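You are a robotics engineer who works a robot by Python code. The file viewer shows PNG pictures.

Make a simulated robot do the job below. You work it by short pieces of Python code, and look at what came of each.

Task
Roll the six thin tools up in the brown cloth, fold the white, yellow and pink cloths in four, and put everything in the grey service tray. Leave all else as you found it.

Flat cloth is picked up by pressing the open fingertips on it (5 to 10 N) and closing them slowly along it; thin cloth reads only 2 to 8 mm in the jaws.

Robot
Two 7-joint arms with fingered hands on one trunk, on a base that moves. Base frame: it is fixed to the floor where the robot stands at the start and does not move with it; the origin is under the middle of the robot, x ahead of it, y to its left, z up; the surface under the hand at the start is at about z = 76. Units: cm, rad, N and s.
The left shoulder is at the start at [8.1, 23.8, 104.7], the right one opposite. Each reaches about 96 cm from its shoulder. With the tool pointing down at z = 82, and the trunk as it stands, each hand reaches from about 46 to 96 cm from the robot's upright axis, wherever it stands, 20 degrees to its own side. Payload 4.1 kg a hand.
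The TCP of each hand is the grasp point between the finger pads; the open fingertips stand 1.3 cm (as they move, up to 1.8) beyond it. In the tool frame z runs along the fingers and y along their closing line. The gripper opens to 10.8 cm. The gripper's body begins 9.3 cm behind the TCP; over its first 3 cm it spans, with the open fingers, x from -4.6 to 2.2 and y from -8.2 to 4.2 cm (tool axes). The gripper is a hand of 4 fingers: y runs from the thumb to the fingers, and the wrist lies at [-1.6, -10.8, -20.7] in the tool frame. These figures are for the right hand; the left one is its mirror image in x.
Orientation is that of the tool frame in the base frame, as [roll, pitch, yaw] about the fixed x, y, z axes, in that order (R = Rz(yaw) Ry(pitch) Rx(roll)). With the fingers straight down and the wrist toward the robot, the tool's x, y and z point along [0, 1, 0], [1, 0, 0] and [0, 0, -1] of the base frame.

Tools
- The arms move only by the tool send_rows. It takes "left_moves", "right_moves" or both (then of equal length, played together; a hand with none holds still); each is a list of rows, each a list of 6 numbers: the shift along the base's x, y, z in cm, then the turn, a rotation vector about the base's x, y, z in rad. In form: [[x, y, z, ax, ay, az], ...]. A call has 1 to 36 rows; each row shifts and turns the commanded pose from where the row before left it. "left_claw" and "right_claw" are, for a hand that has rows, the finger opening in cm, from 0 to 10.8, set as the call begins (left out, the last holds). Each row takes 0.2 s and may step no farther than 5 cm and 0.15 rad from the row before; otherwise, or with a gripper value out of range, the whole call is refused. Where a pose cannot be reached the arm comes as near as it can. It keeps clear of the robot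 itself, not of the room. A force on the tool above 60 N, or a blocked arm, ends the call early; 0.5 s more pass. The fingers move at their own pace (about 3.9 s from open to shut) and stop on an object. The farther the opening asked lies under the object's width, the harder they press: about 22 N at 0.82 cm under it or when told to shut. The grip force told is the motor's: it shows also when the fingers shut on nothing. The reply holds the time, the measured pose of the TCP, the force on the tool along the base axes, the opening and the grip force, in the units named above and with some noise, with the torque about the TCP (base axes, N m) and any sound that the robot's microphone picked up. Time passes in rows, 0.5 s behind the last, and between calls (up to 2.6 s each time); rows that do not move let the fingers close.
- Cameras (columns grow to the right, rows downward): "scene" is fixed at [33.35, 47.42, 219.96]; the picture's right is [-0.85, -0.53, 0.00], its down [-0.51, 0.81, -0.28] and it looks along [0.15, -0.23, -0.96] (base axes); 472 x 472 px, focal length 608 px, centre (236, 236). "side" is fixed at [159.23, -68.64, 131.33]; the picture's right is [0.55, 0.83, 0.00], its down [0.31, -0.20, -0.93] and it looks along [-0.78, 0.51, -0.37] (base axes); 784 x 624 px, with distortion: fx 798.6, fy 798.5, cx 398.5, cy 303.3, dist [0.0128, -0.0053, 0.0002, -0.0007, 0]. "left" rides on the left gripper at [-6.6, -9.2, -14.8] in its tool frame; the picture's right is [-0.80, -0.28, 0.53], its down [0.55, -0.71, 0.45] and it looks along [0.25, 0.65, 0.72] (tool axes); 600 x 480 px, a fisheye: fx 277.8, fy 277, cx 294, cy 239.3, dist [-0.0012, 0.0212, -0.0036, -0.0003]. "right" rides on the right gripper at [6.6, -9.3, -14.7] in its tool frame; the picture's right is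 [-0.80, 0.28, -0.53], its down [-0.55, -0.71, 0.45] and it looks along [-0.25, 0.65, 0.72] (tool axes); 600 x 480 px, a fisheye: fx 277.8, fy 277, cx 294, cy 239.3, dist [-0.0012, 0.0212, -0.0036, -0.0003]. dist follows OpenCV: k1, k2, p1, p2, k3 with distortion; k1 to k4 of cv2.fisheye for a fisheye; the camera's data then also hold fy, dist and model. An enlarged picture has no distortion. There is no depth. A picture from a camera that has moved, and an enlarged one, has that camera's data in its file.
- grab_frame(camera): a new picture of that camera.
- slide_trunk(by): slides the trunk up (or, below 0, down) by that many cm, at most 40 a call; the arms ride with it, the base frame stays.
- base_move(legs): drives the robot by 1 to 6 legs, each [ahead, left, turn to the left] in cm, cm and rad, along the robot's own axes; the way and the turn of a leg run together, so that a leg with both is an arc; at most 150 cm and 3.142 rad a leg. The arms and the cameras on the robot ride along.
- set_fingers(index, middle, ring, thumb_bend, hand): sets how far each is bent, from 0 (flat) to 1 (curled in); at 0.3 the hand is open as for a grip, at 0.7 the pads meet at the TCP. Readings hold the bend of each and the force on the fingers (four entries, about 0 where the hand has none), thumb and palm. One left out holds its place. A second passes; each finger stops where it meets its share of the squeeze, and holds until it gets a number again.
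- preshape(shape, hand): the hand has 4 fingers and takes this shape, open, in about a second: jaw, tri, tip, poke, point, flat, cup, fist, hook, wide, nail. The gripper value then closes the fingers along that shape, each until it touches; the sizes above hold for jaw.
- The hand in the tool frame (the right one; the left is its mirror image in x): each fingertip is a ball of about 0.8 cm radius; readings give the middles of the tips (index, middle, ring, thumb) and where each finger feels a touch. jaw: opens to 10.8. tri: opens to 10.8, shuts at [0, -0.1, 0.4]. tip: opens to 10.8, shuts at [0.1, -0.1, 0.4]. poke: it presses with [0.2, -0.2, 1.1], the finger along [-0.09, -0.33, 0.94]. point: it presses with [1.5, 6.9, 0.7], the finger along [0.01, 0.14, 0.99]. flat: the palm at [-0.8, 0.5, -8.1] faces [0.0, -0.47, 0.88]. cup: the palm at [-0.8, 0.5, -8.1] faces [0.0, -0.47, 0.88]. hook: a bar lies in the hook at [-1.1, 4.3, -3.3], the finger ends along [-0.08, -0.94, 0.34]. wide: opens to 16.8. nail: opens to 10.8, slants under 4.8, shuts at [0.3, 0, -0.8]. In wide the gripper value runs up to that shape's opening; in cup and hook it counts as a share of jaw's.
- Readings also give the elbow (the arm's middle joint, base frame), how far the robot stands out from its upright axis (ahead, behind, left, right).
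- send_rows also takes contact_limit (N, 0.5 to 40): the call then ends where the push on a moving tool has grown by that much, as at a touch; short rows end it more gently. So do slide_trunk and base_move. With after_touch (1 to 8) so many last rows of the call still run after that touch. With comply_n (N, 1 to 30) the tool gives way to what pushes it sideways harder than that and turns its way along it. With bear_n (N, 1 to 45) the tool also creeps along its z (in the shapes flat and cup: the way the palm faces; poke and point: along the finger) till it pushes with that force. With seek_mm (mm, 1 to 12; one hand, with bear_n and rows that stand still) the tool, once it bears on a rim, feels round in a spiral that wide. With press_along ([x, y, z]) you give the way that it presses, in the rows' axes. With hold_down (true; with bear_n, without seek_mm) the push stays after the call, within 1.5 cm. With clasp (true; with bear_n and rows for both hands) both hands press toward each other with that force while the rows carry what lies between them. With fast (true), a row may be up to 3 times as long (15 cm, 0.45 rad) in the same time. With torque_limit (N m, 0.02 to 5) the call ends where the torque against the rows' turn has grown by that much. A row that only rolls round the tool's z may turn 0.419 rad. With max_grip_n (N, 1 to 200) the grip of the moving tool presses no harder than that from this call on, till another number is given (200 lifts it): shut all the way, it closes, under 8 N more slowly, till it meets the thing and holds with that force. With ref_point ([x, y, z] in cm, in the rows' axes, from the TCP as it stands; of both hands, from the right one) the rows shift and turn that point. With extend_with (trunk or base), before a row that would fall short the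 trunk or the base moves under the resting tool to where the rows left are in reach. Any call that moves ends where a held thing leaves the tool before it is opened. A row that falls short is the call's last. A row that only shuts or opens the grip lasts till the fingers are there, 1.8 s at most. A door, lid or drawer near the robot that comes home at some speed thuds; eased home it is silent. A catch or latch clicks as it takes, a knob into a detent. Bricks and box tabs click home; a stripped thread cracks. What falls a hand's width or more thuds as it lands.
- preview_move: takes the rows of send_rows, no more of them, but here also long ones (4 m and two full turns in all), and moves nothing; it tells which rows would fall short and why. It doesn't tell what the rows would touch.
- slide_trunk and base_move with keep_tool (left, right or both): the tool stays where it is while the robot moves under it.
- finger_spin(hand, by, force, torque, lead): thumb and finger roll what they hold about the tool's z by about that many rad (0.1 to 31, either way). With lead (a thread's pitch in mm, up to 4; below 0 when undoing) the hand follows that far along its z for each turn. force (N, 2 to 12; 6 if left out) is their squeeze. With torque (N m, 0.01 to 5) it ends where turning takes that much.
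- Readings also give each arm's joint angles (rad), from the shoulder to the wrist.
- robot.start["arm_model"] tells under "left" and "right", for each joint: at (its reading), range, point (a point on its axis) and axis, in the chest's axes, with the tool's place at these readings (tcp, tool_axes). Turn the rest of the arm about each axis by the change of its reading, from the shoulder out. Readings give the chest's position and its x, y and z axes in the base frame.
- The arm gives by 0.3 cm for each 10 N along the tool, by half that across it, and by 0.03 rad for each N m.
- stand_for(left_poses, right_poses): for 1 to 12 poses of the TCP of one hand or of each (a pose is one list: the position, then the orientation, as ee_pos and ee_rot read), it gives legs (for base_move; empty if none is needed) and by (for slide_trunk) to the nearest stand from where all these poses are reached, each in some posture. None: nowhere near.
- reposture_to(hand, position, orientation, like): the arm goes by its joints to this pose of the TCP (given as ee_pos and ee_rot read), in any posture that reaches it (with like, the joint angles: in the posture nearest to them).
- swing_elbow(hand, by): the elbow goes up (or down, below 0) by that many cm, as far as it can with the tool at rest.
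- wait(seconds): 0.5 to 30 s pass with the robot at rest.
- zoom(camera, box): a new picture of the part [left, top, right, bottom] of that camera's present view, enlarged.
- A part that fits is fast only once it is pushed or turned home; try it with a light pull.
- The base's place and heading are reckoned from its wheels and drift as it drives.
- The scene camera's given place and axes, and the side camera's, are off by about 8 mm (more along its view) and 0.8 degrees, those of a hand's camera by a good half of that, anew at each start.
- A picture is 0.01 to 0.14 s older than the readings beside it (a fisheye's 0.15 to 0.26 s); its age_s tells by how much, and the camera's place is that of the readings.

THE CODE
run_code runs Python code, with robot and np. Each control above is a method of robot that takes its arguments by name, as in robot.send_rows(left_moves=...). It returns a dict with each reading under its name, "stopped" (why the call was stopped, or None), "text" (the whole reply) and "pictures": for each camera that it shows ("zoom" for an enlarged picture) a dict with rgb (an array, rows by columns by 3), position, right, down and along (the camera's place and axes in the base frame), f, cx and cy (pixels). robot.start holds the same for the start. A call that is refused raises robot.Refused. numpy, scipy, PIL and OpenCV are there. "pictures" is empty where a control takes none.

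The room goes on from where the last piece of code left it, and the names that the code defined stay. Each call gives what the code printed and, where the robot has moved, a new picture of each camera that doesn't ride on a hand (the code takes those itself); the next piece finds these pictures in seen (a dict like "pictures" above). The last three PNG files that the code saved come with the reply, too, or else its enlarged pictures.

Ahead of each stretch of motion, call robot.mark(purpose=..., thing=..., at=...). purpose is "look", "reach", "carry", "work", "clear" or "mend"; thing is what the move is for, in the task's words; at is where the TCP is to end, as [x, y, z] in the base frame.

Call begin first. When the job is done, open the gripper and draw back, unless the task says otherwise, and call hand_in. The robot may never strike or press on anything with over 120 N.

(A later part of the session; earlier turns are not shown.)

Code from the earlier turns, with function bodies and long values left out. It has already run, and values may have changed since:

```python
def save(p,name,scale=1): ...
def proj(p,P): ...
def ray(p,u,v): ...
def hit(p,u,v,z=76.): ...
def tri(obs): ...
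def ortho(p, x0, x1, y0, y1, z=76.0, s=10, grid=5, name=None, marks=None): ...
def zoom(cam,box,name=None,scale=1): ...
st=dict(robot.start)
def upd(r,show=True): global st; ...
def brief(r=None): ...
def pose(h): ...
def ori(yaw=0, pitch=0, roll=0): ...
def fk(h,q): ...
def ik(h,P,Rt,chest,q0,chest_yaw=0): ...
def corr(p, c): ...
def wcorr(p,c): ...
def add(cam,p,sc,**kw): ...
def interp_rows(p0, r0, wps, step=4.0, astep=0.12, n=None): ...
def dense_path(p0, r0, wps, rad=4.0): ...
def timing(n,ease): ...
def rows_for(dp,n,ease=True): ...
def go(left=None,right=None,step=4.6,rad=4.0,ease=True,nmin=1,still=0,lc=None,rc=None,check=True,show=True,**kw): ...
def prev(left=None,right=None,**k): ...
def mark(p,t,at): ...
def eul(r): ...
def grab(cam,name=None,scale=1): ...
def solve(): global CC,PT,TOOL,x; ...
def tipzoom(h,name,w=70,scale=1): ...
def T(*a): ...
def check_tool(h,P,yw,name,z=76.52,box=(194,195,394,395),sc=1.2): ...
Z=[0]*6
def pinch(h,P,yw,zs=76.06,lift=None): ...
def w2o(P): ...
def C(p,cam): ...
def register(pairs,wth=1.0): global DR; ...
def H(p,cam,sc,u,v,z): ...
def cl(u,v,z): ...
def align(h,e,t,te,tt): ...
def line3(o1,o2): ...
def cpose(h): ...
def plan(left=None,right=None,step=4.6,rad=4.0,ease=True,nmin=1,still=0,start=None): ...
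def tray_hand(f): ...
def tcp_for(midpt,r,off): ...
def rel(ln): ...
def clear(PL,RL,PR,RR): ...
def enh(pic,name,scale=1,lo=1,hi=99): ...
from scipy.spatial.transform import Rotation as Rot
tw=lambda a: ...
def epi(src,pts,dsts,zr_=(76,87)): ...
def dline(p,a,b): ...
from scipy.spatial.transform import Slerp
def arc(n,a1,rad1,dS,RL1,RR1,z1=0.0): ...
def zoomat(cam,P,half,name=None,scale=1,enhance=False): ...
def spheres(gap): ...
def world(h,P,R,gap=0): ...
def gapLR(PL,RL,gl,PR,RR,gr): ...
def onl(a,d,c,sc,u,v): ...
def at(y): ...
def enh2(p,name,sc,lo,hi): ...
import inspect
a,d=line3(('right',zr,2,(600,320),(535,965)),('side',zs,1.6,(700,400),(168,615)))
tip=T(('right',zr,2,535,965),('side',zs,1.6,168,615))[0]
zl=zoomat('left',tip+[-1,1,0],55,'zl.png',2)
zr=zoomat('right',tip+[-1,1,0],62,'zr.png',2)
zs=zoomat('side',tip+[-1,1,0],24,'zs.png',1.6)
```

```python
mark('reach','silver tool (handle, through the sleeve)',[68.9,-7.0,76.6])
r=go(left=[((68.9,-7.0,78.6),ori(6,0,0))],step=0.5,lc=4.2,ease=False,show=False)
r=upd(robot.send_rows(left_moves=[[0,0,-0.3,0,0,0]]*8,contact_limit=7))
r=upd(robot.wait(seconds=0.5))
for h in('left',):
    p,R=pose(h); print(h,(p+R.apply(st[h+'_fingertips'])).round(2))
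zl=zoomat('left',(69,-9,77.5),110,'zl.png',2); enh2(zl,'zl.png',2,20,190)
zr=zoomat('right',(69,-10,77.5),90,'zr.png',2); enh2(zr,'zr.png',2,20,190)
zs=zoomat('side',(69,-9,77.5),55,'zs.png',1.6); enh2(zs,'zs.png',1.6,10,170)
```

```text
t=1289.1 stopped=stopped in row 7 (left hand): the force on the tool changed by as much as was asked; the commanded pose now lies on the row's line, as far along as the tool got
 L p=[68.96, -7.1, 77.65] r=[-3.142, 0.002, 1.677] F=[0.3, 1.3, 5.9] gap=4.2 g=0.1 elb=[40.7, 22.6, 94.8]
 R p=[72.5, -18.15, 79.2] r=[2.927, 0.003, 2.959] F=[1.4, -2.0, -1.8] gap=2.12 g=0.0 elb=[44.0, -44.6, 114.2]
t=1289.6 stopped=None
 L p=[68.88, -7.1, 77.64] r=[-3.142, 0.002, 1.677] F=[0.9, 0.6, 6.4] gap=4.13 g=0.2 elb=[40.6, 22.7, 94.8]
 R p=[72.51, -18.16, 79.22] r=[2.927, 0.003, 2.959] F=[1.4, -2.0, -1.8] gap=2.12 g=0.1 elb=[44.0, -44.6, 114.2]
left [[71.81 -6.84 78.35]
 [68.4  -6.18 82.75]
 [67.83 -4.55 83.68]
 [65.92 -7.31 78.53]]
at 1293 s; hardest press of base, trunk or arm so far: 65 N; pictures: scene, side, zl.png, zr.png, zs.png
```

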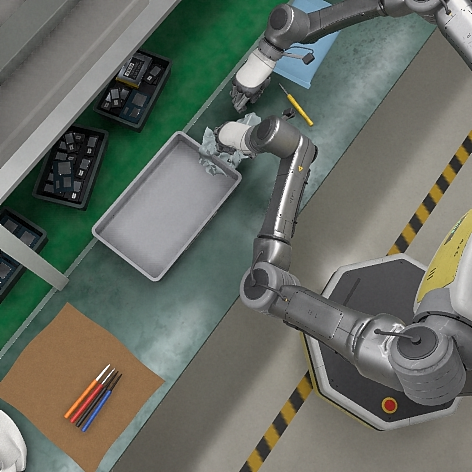

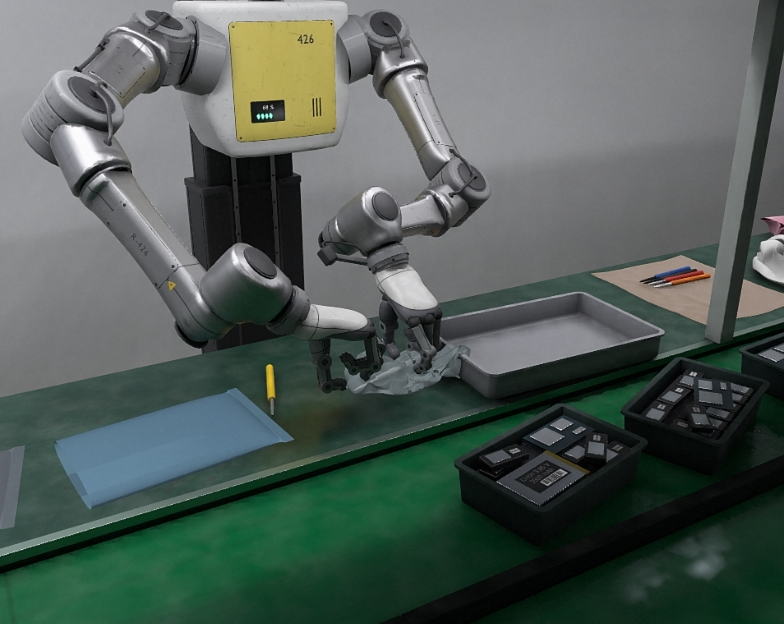

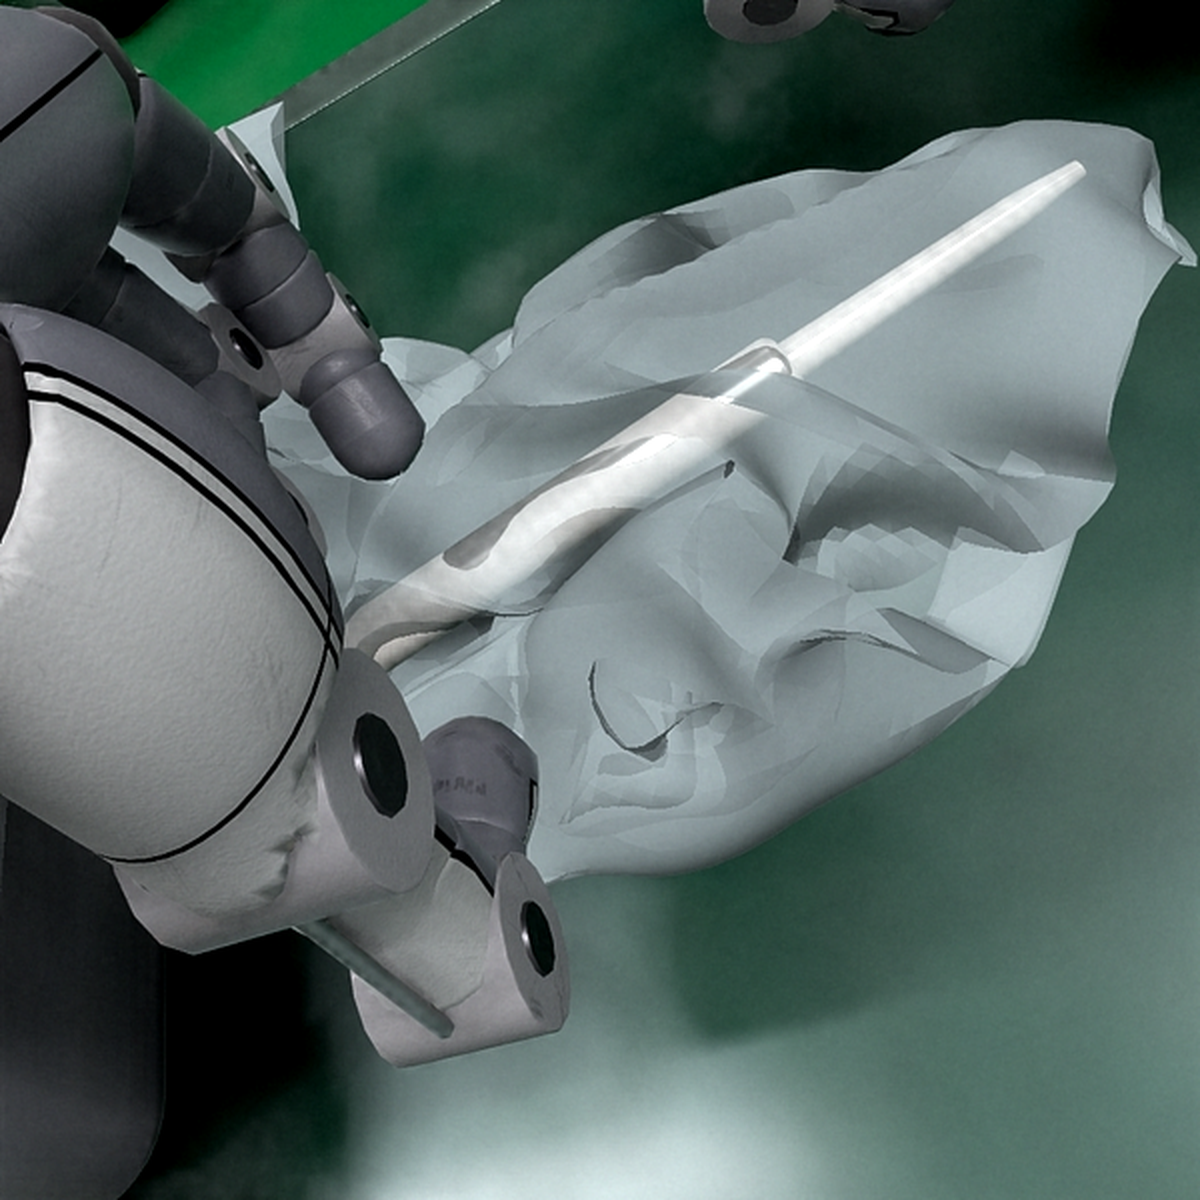

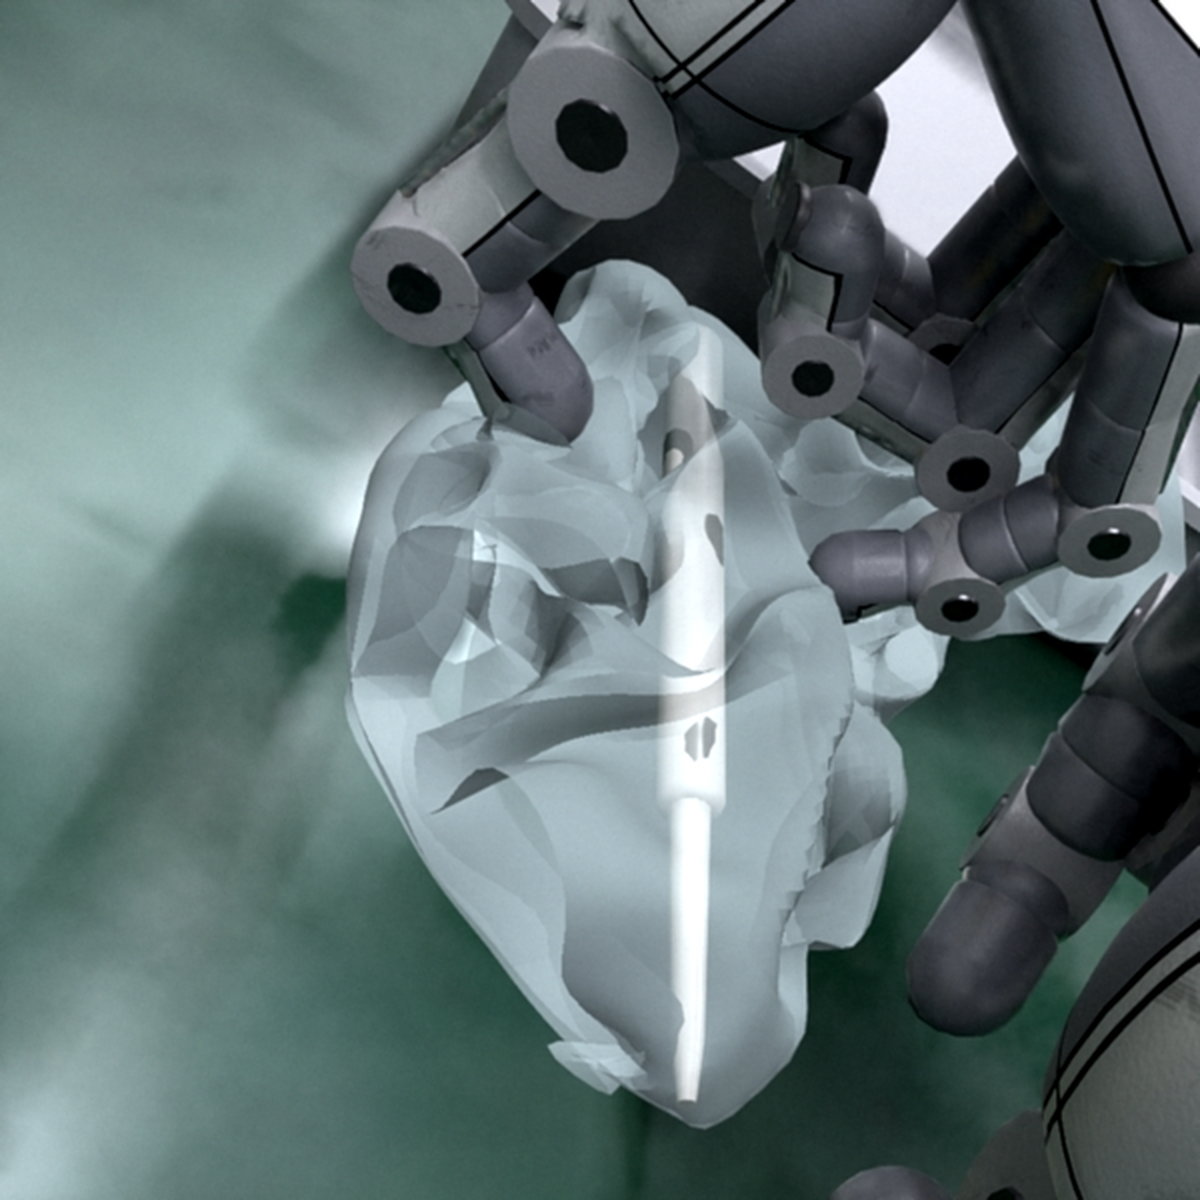

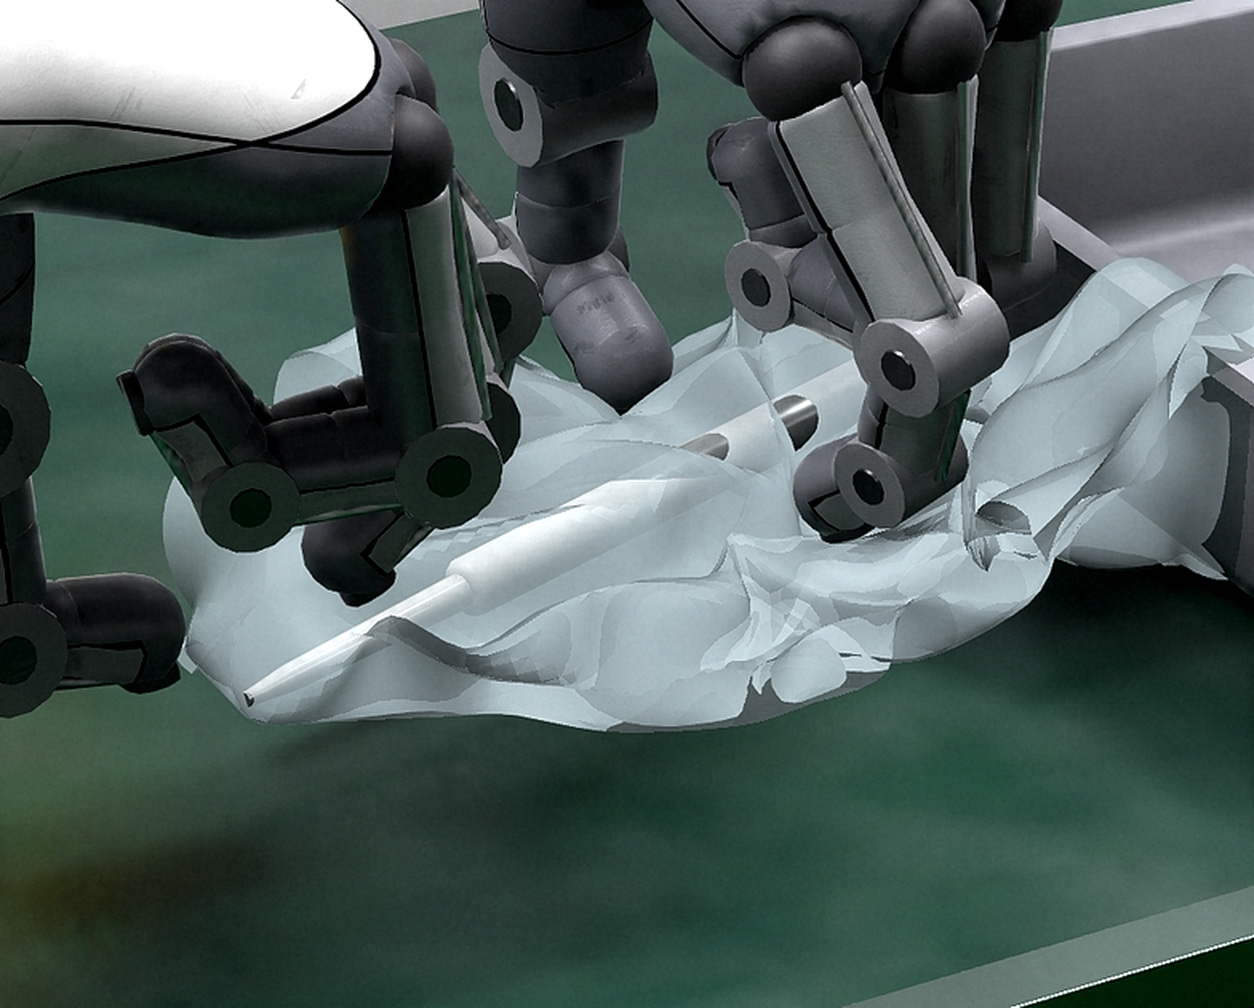

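```python
a,d=line3(('right',zr,2,(695,400),(687,1097)),('side',zs,1.6,(800,415),(248,700))); print(a,d)
print('at pinch',a+d*(-7.05-a[1])/d[1],'tip',T(('right',zr,2,687,1097),('side',zs,1.6,248,700)))
mark('reach','silver tool (handle, through the sleeve)',[68.9,-7.1,77.2])
r=upd(robot.send_rows(left_moves=[Z]*3,bear_n=10))
r=upd(robot.send_rows(left_moves=[Z]*10,left_claw=0,max_grip_n=25,bear_n=8))
r=upd(robot.wait(seconds=0.6))
p,R=pose('left'); print((p+R.apply(st['left_fingertips'])).round(2),st['left_finger forces'])
zl=zoomat('left',(69,-9,77.5),110,'zl.png',2); enh2(zl,'zl.png',2,20,190)
zr=zoomat('right',(69,-10,77.5),90,'zr.png',2); enh2(zr,'zr.png',2,20,190)
zs=zoomat('side',(69,-9,77.5),55,'zs.png',1.6); enh2(zs,'zs.png',1.6,10,170)
```

```text
plane angle 83.0
[ 70.26010178 -14.24834831  77.37849659] [-0.18041889  0.9799435   0.08461535]
at pinch [68.93480295 -7.05       78.0000536 ] tip (array([ 70.83, -17.28,  77.12]), array([0.03, 0.03]))
t=1293.6 stopped=None
 L p=[68.9, -7.06, 77.47] r=[3.14, 0.002, 1.677] F=[0.5, 0.2, 8.9] gap=4.07 g=0.0 elb=[40.6, 22.7, 94.7]
 R p=[72.49, -18.16, 79.22] r=[2.927, 0.003, 2.959] F=[1.4, -2.1, -1.8] gap=2.12 g=0.0 elb=[44.0, -44.6, 114.2]
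t=1297.3 stopped=None
 L p=[68.95, -7.04, 77.68] r=[3.142, 0.002, 1.676] F=[1.9, -0.6, 8.5] gap=0.96 g=11.8 elb=[40.6, 22.7, 94.8]
 R p=[72.5, -18.15, 79.22] r=[2.927, 0.003, 2.959] F=[1.4, -2.1, -1.8] gap=2.12 g=0.2 elb=[44.0, -44.6, 114.2]
t=1298.0 stopped=None
 L p=[68.94, -6.96, 77.66] r=[-3.142, 0.002, 1.679] F=[1.1, 1.4, 8.5] gap=0.85 g=15.8 elb=[40.6, 22.7, 94.7]
 R p=[72.51, -18.14, 79.23] r=[2.927, 0.003, 2.959] F=[1.4, -2.2, -1.7] gap=2.12 g=0.1 elb=[44.0, -44.6, 114.2]
[[69.87 -7.79 78.33]
 [68.58 -6.08 83.57]
 [68.04 -4.29 84.37]
 [67.48 -7.14 78.55]] [0.6, 0.0, 0.0, 0.1, 0.1, 0.1]
at 1301 s; hardest press of base, trunk or arm so far: 65 N; pictures: scene, side, zl.png, zr.png, zs.png
```

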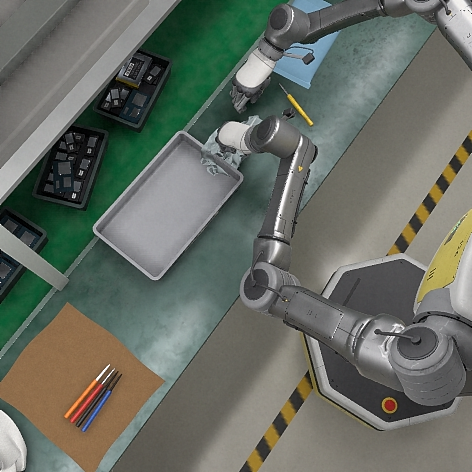

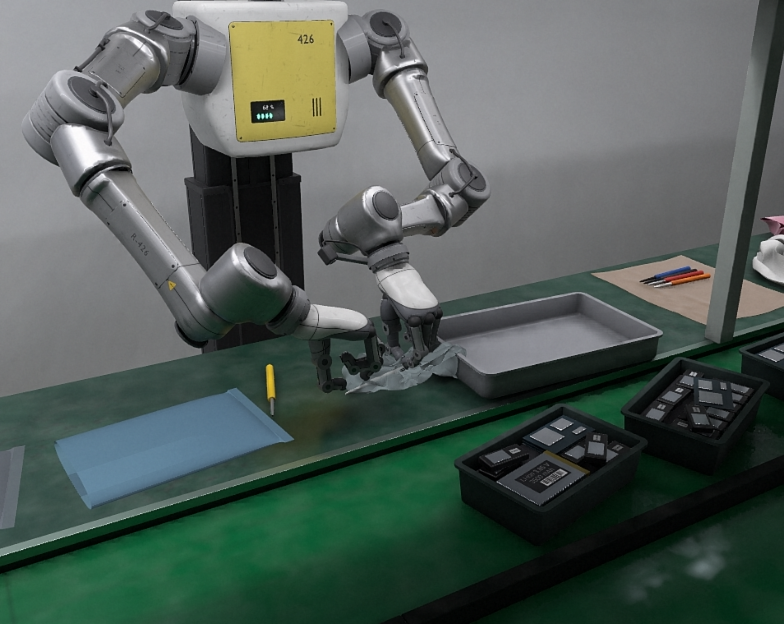

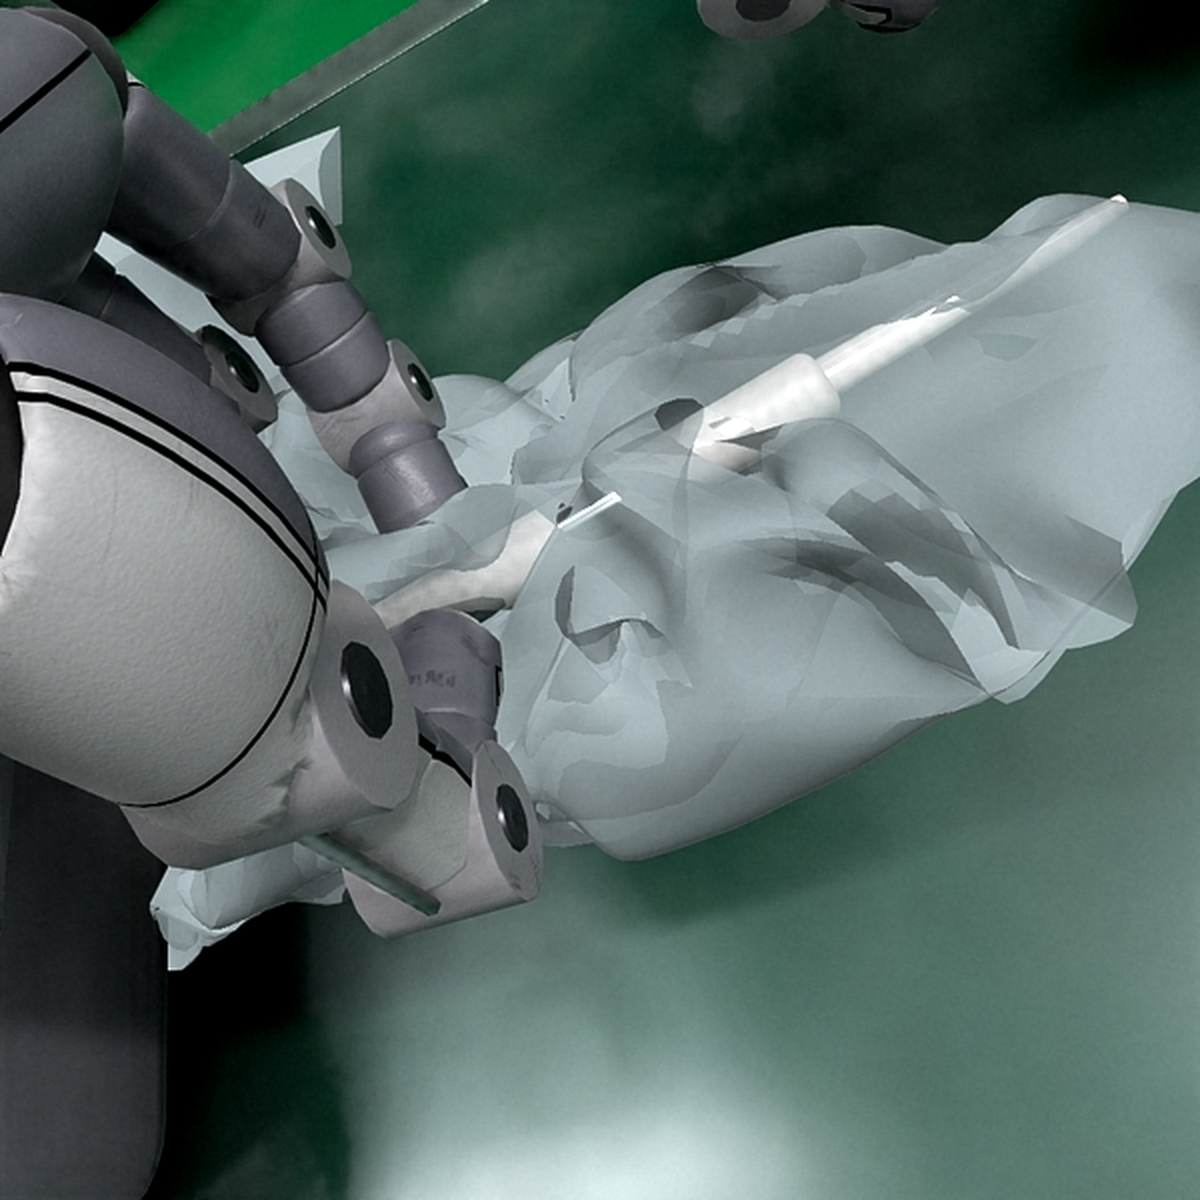

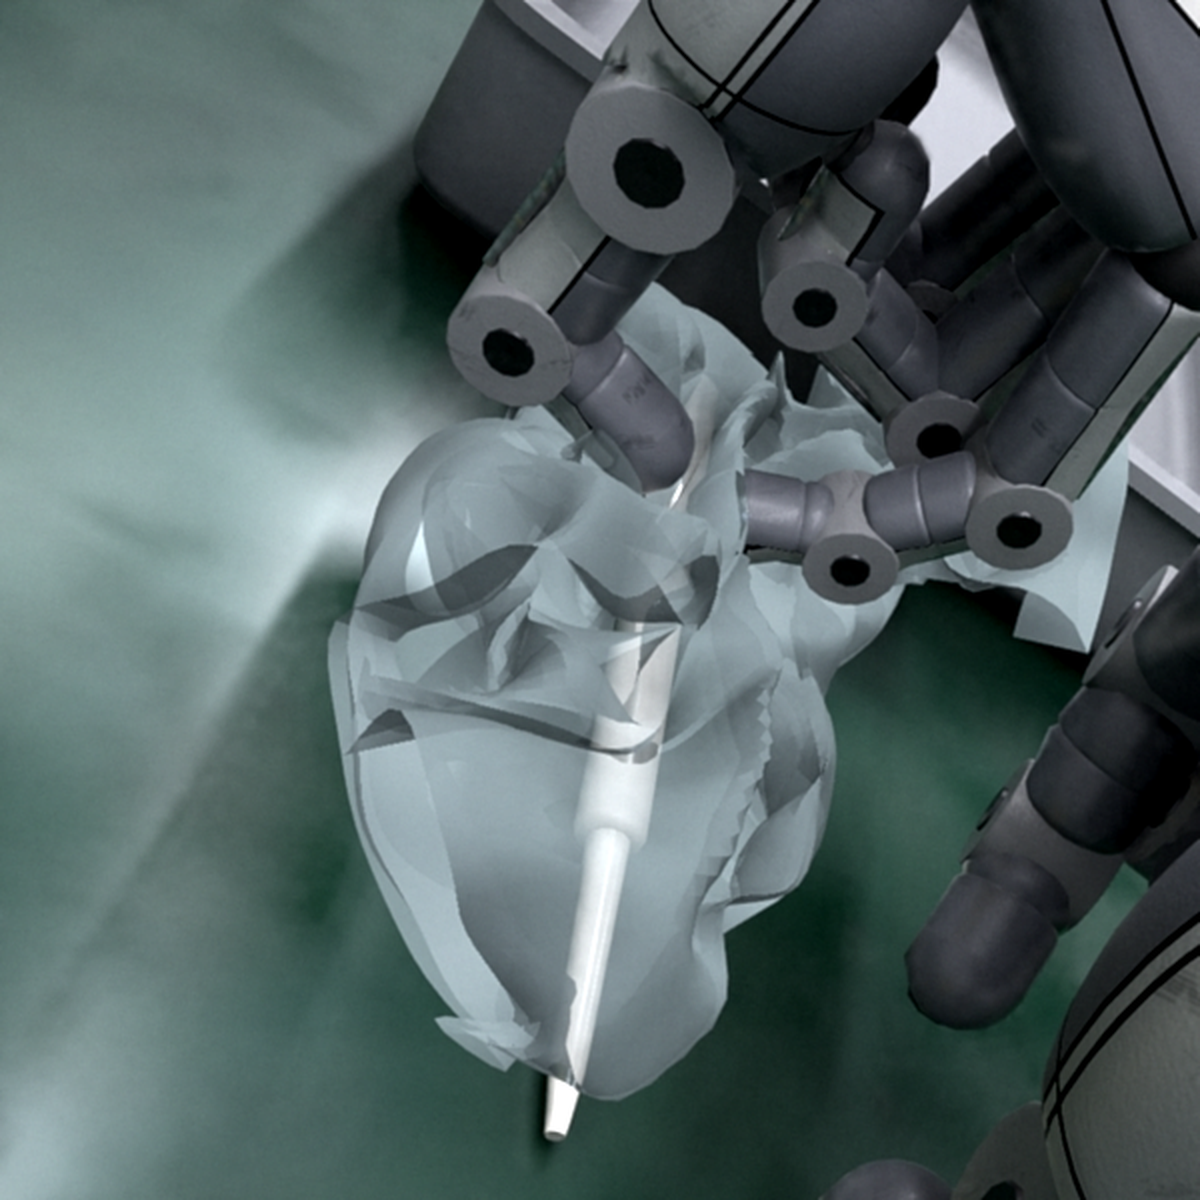

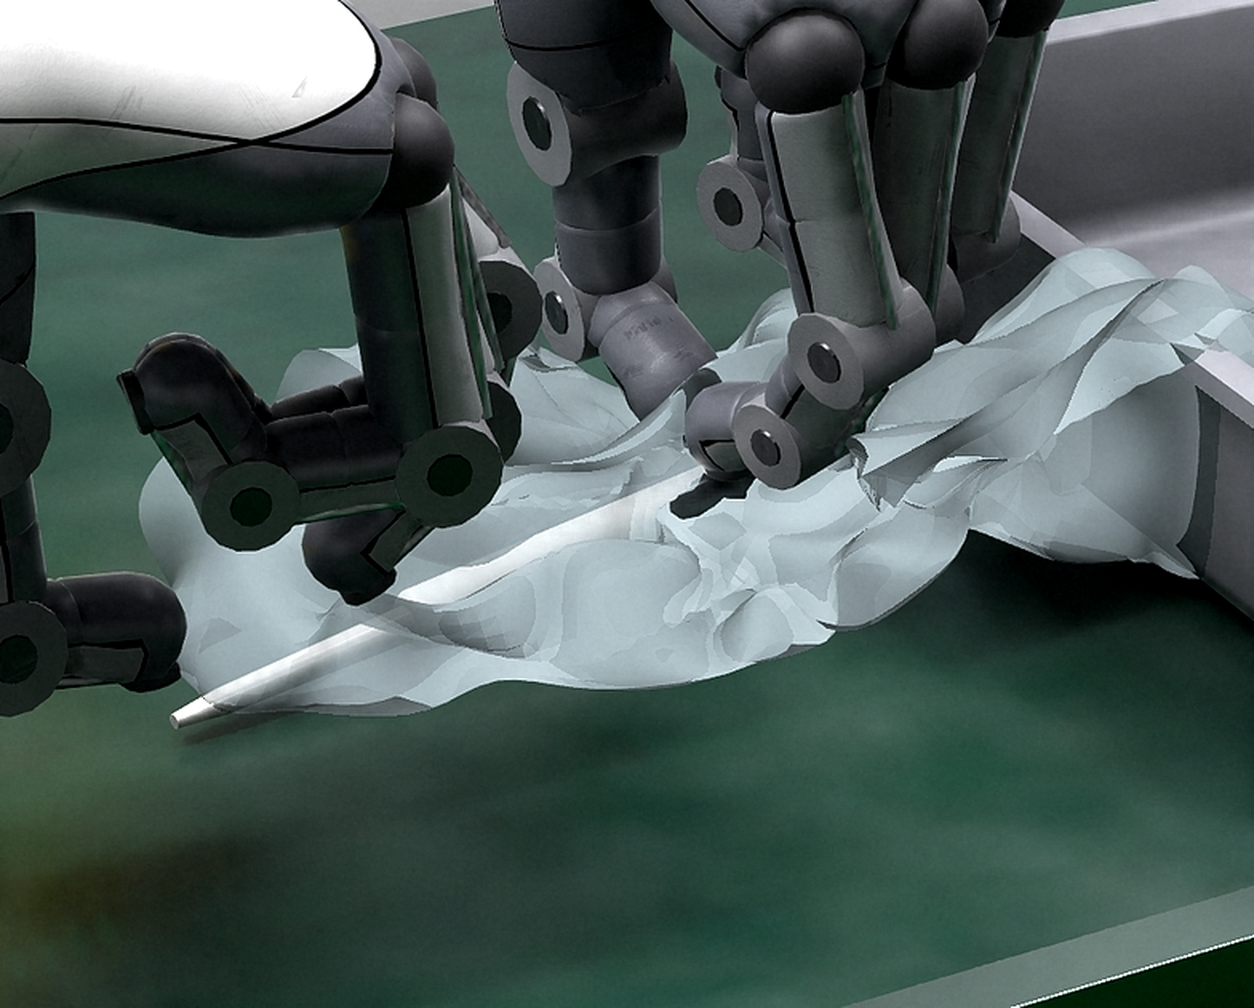

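```python
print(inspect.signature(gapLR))
print('tip',T(('right',zr,2,556,1135),('side',zs,1.6,175,722)))
PL=np.array([68.9,-7.0,79.3]); RL=ori(6,0,-7); PR=np.array([70,-22.5,80.5]); RR=ori(5,0,35)
print(gapLR(PL,RL,0.9,PR,RR,3.0), gapLR(PL,RL,0.9,PR+[0,4,-1],RR,3.0))
p0,R0_=pose('right')
for s in(0.25,0.5,0.75):
    print(s,gapLR(PL,RL,0.9,p0+(PR-p0)*min(1,s*1.5),Slerp([0,1],Rot.concatenate([R0_,RR]))(s),3.0))
prev(left=[(PL,RL)],right=[(PR,RR)])
```

```text
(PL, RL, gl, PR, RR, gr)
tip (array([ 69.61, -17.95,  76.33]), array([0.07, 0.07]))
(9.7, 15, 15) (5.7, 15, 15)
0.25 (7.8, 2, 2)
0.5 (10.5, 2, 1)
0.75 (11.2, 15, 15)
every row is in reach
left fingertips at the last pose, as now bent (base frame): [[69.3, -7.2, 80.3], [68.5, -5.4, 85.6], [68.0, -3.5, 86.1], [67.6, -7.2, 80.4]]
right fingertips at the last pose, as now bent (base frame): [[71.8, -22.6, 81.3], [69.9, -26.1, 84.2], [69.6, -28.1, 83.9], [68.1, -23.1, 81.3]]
at 1304 s; hardest press of base, trunk or arm so far: 65 N; pictures: scene, side
```

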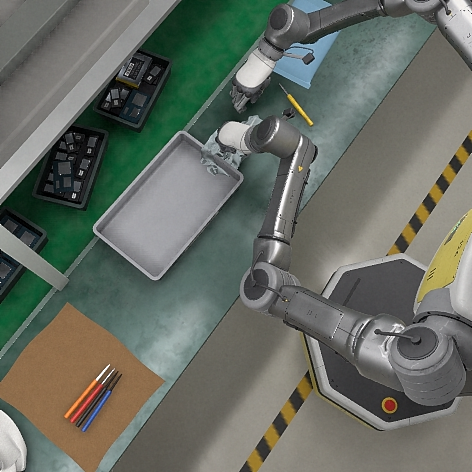

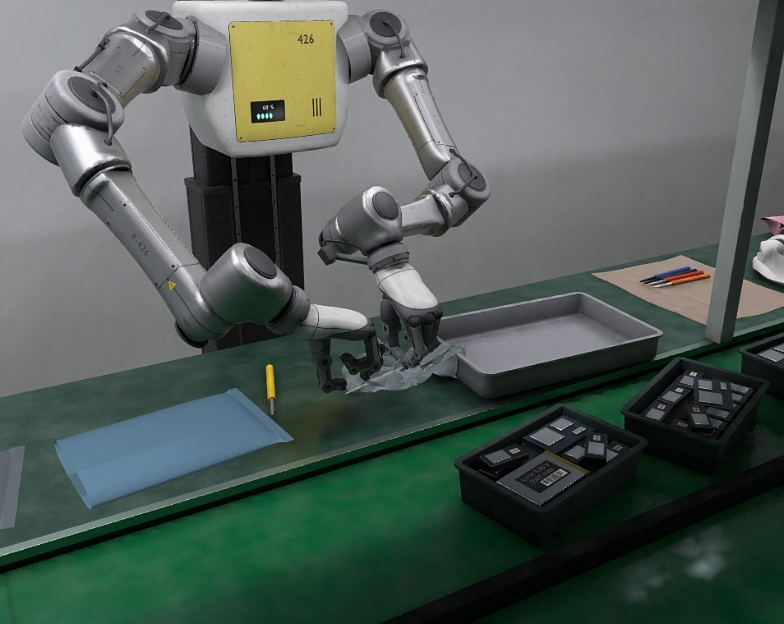

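```python
mark('reach','grey sleeve (corner)',list(PR))
p0,R0_=pose('right'); Rm=Slerp([0,1],Rot.concatenate([R0_,RR]))(0.4)
pl0,Rl0=cpose('left')
r=go(left=[(pl0+[0,0,0.5],Rl0),(PL,RL)],right=[((71.8,-22.5,80.6),Rm),(PR,RR)],lc=0,rc=3.0,rad=3.0)
r=upd(robot.wait(seconds=0.6),False)
p,R=pose('left'); print((p+R.apply(st['left_fingertips'])).round(2),st['left_finger forces'],st['left_finger_gap'])
zl=zoomat('left',(69,-13,79),95,'zl.png',2); enh2(zl,'zl.png',2,20,190)
zr=zoomat('right',(69,-14,79),90,'zr.png',2); enh2(zr,'zr.png',2,20,190)
zs=zoomat('side',(69,-13,79),45,'zs.png',1.6); enh2(zs,'zs.png',1.6,10,170)
```

```text
t=1307.2 stopped=None
 L p=[68.92, -7.04, 79.34] r=[-3.14, 0.122, 1.672] F=[-0.4, 0.0, -0.3] gap=0.0 g=21.6 elb=[39.9, 24.6, 93.9]
 R p=[70.0, -22.42, 80.46] r=[3.142, -0.613, 1.658] F=[3.7, -2.1, -1.6] gap=3.08 g=0.1 elb=[35.5, -53.3, 113.4]
[[69.52 -7.17 80.15]
 [68.58 -5.36 85.6 ]
 [68.1  -3.57 86.09]
 [67.82 -7.23 80.26]] [0.0, 0.0, 0.0, 0.0, 0.0, 0.0] 0.0
at 1311 s; hardest press of base, trunk or arm so far: 65 N; pictures: scene, side, zl.png, zr.png, zs.png
```

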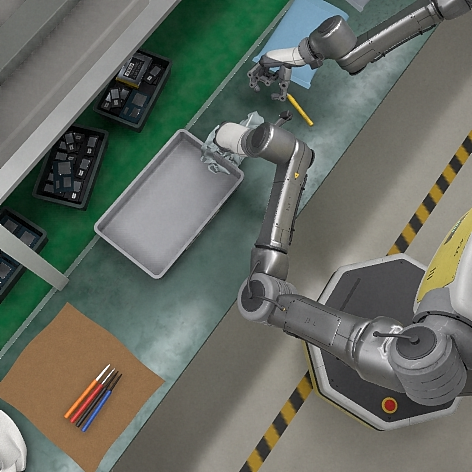

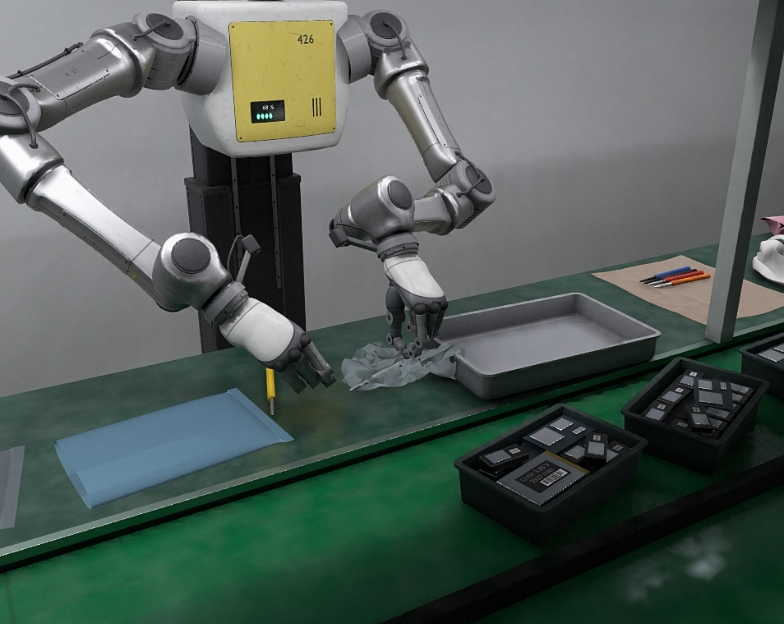

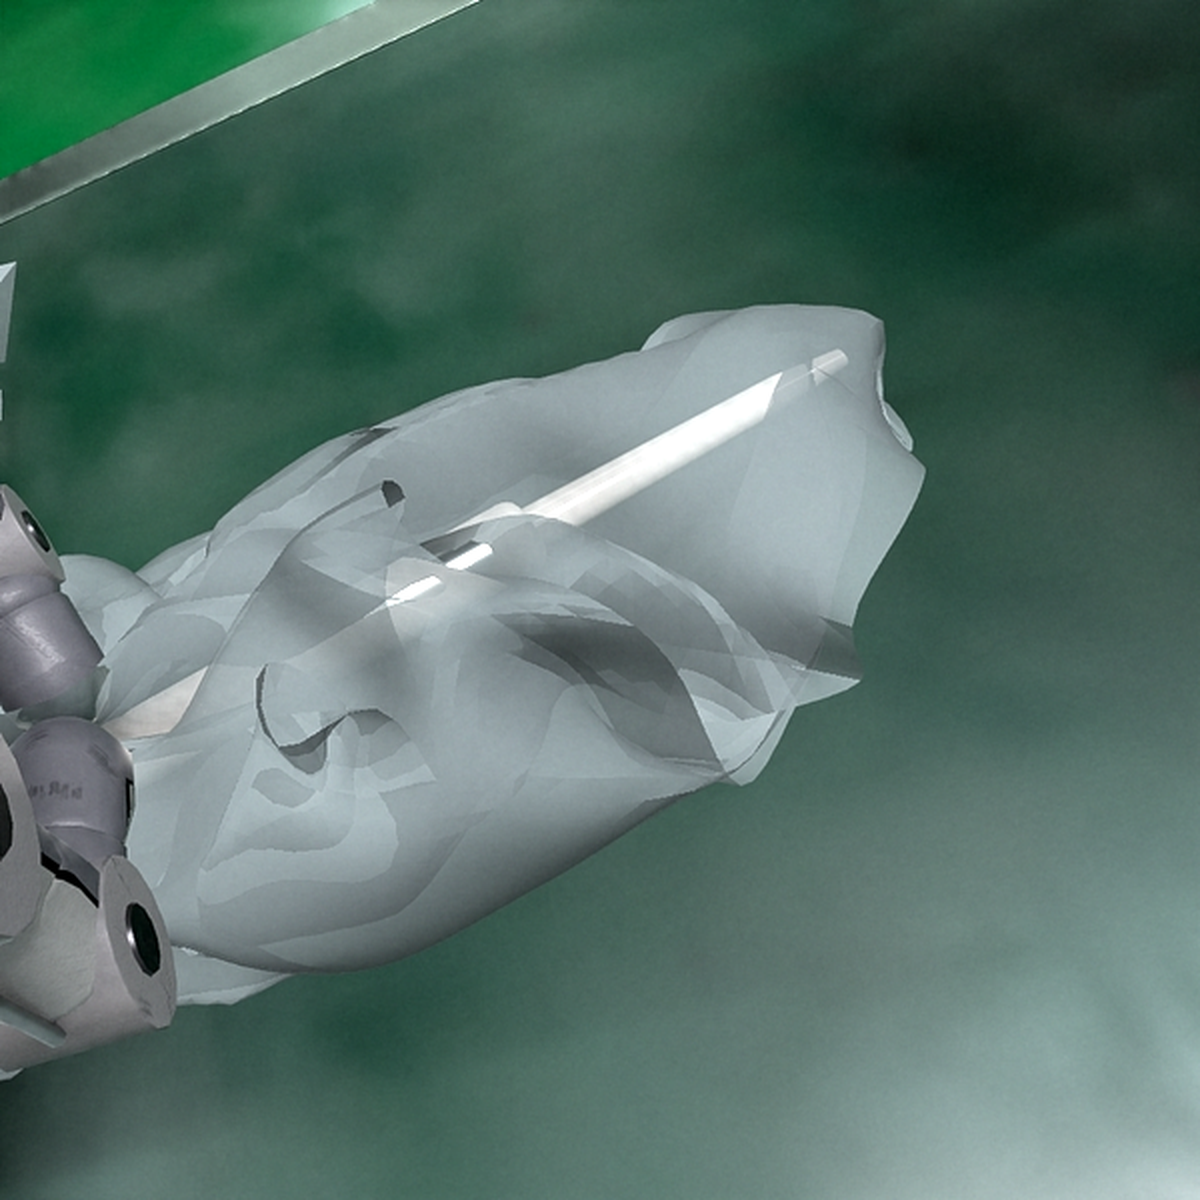

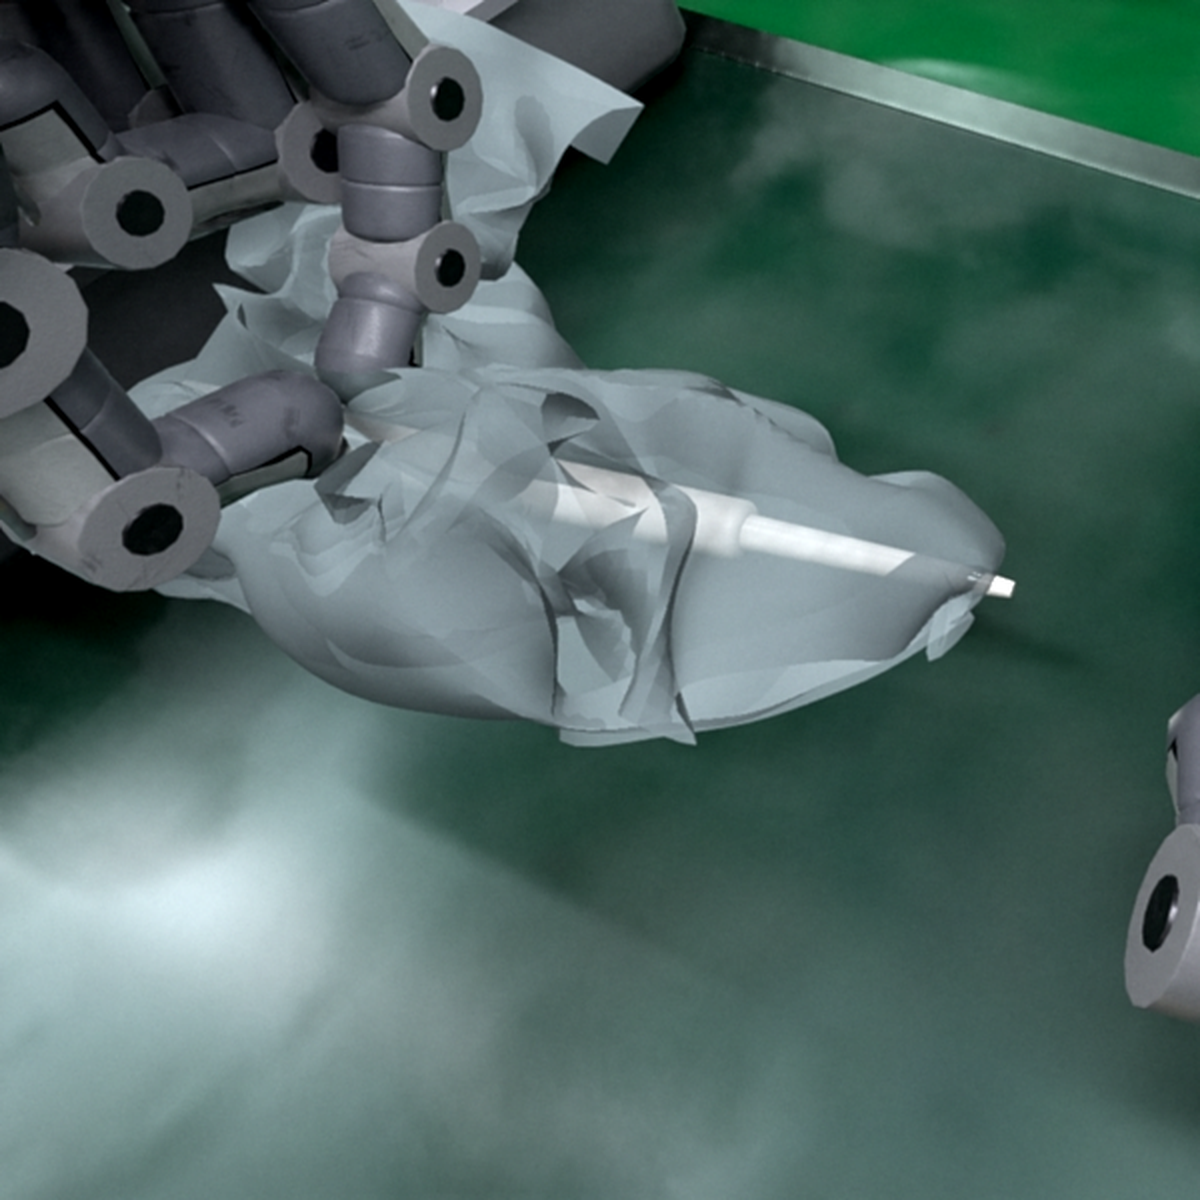

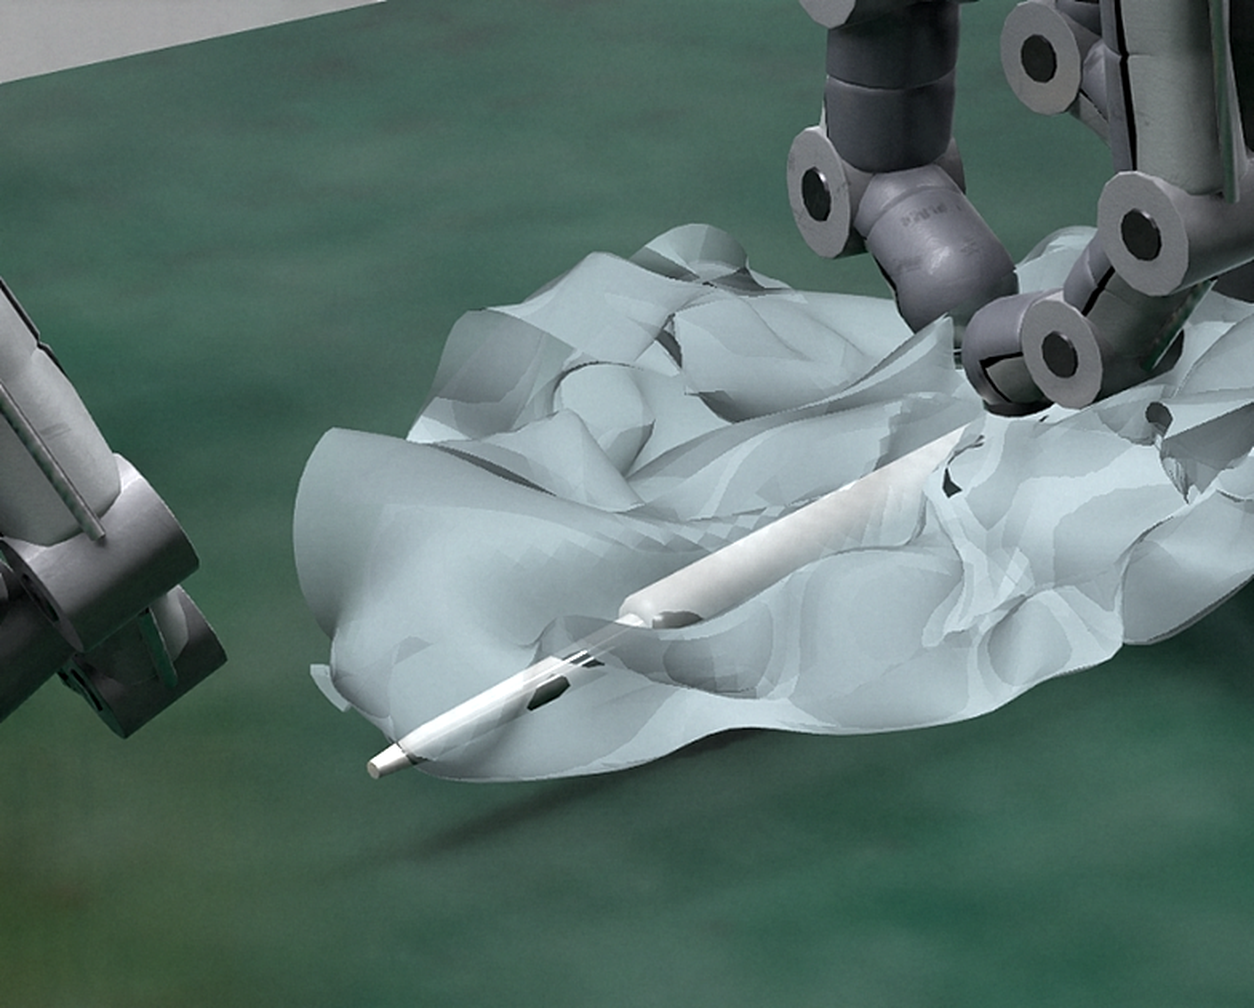

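```python
tip,e=T(('right',zr,2,1012,588),('side',zs,1.6,374,770)); print('tip',tip,e)
a,d=line3(('right',zr,2,(560,490),(1012,588)),('side',zs,1.6,(930,460),(374,770))); print(a,d,'at pinch',a+d*(-7.2-a[1])/d[1])
c=tip+[-1,0.7,0.8]
zl=zoomat('left',c,40,'zl.png',2); enh2(zl,'zl.png',2,50,180)
zr=zoomat('right',c,40,'zr.png',2); enh2(zr,'zr.png',2,50,180)
zs=zoomat('side',c,20,'zs.png',1.6); enh2(zs,'zs.png',1.6,40,180)
print(zl['position'],zr['position'])
for P in [tip,tip+[1,0,0],tip+[0,1,0],tip+[0,0,1]]:
    print(P,(np.array(proj(C(zl,'left'),np.array(P)))*2).round(),(np.array(proj(C(zr,'right'),np.array(P)))*2).round(),(np.array(proj(C(zs,'side'),np.array(P)))*1.6).round())
```

```text
tip [ 70.68 -17.83  77.35] [0.03 0.03]
plane angle 82.0
[ 70.00064792 -14.30780025  77.76814294] [-0.19048793  0.97511929  0.11338751] at pinch [68.61215096 -7.2        78.59464262]
[ 60.21 -12.56  94.86] [ 61.08 -26.28  96.26]
[ 70.68 -17.83  77.35] [579. 507.] [865. 544.] [615. 747.]
[ 71.68 -17.83  77.35] [492. 388.] [943. 416.] [702. 818.]
[ 70.68 -16.83  77.35] [411. 577.] [721. 494.] [768. 703.]
[ 70.68 -17.83  78.35] [576. 411.] [839. 450.] [612. 590.]
at 1316 s; hardest press of base, trunk or arm so far: 65 N; pictures: zl.png, zr.png, zs.png
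```

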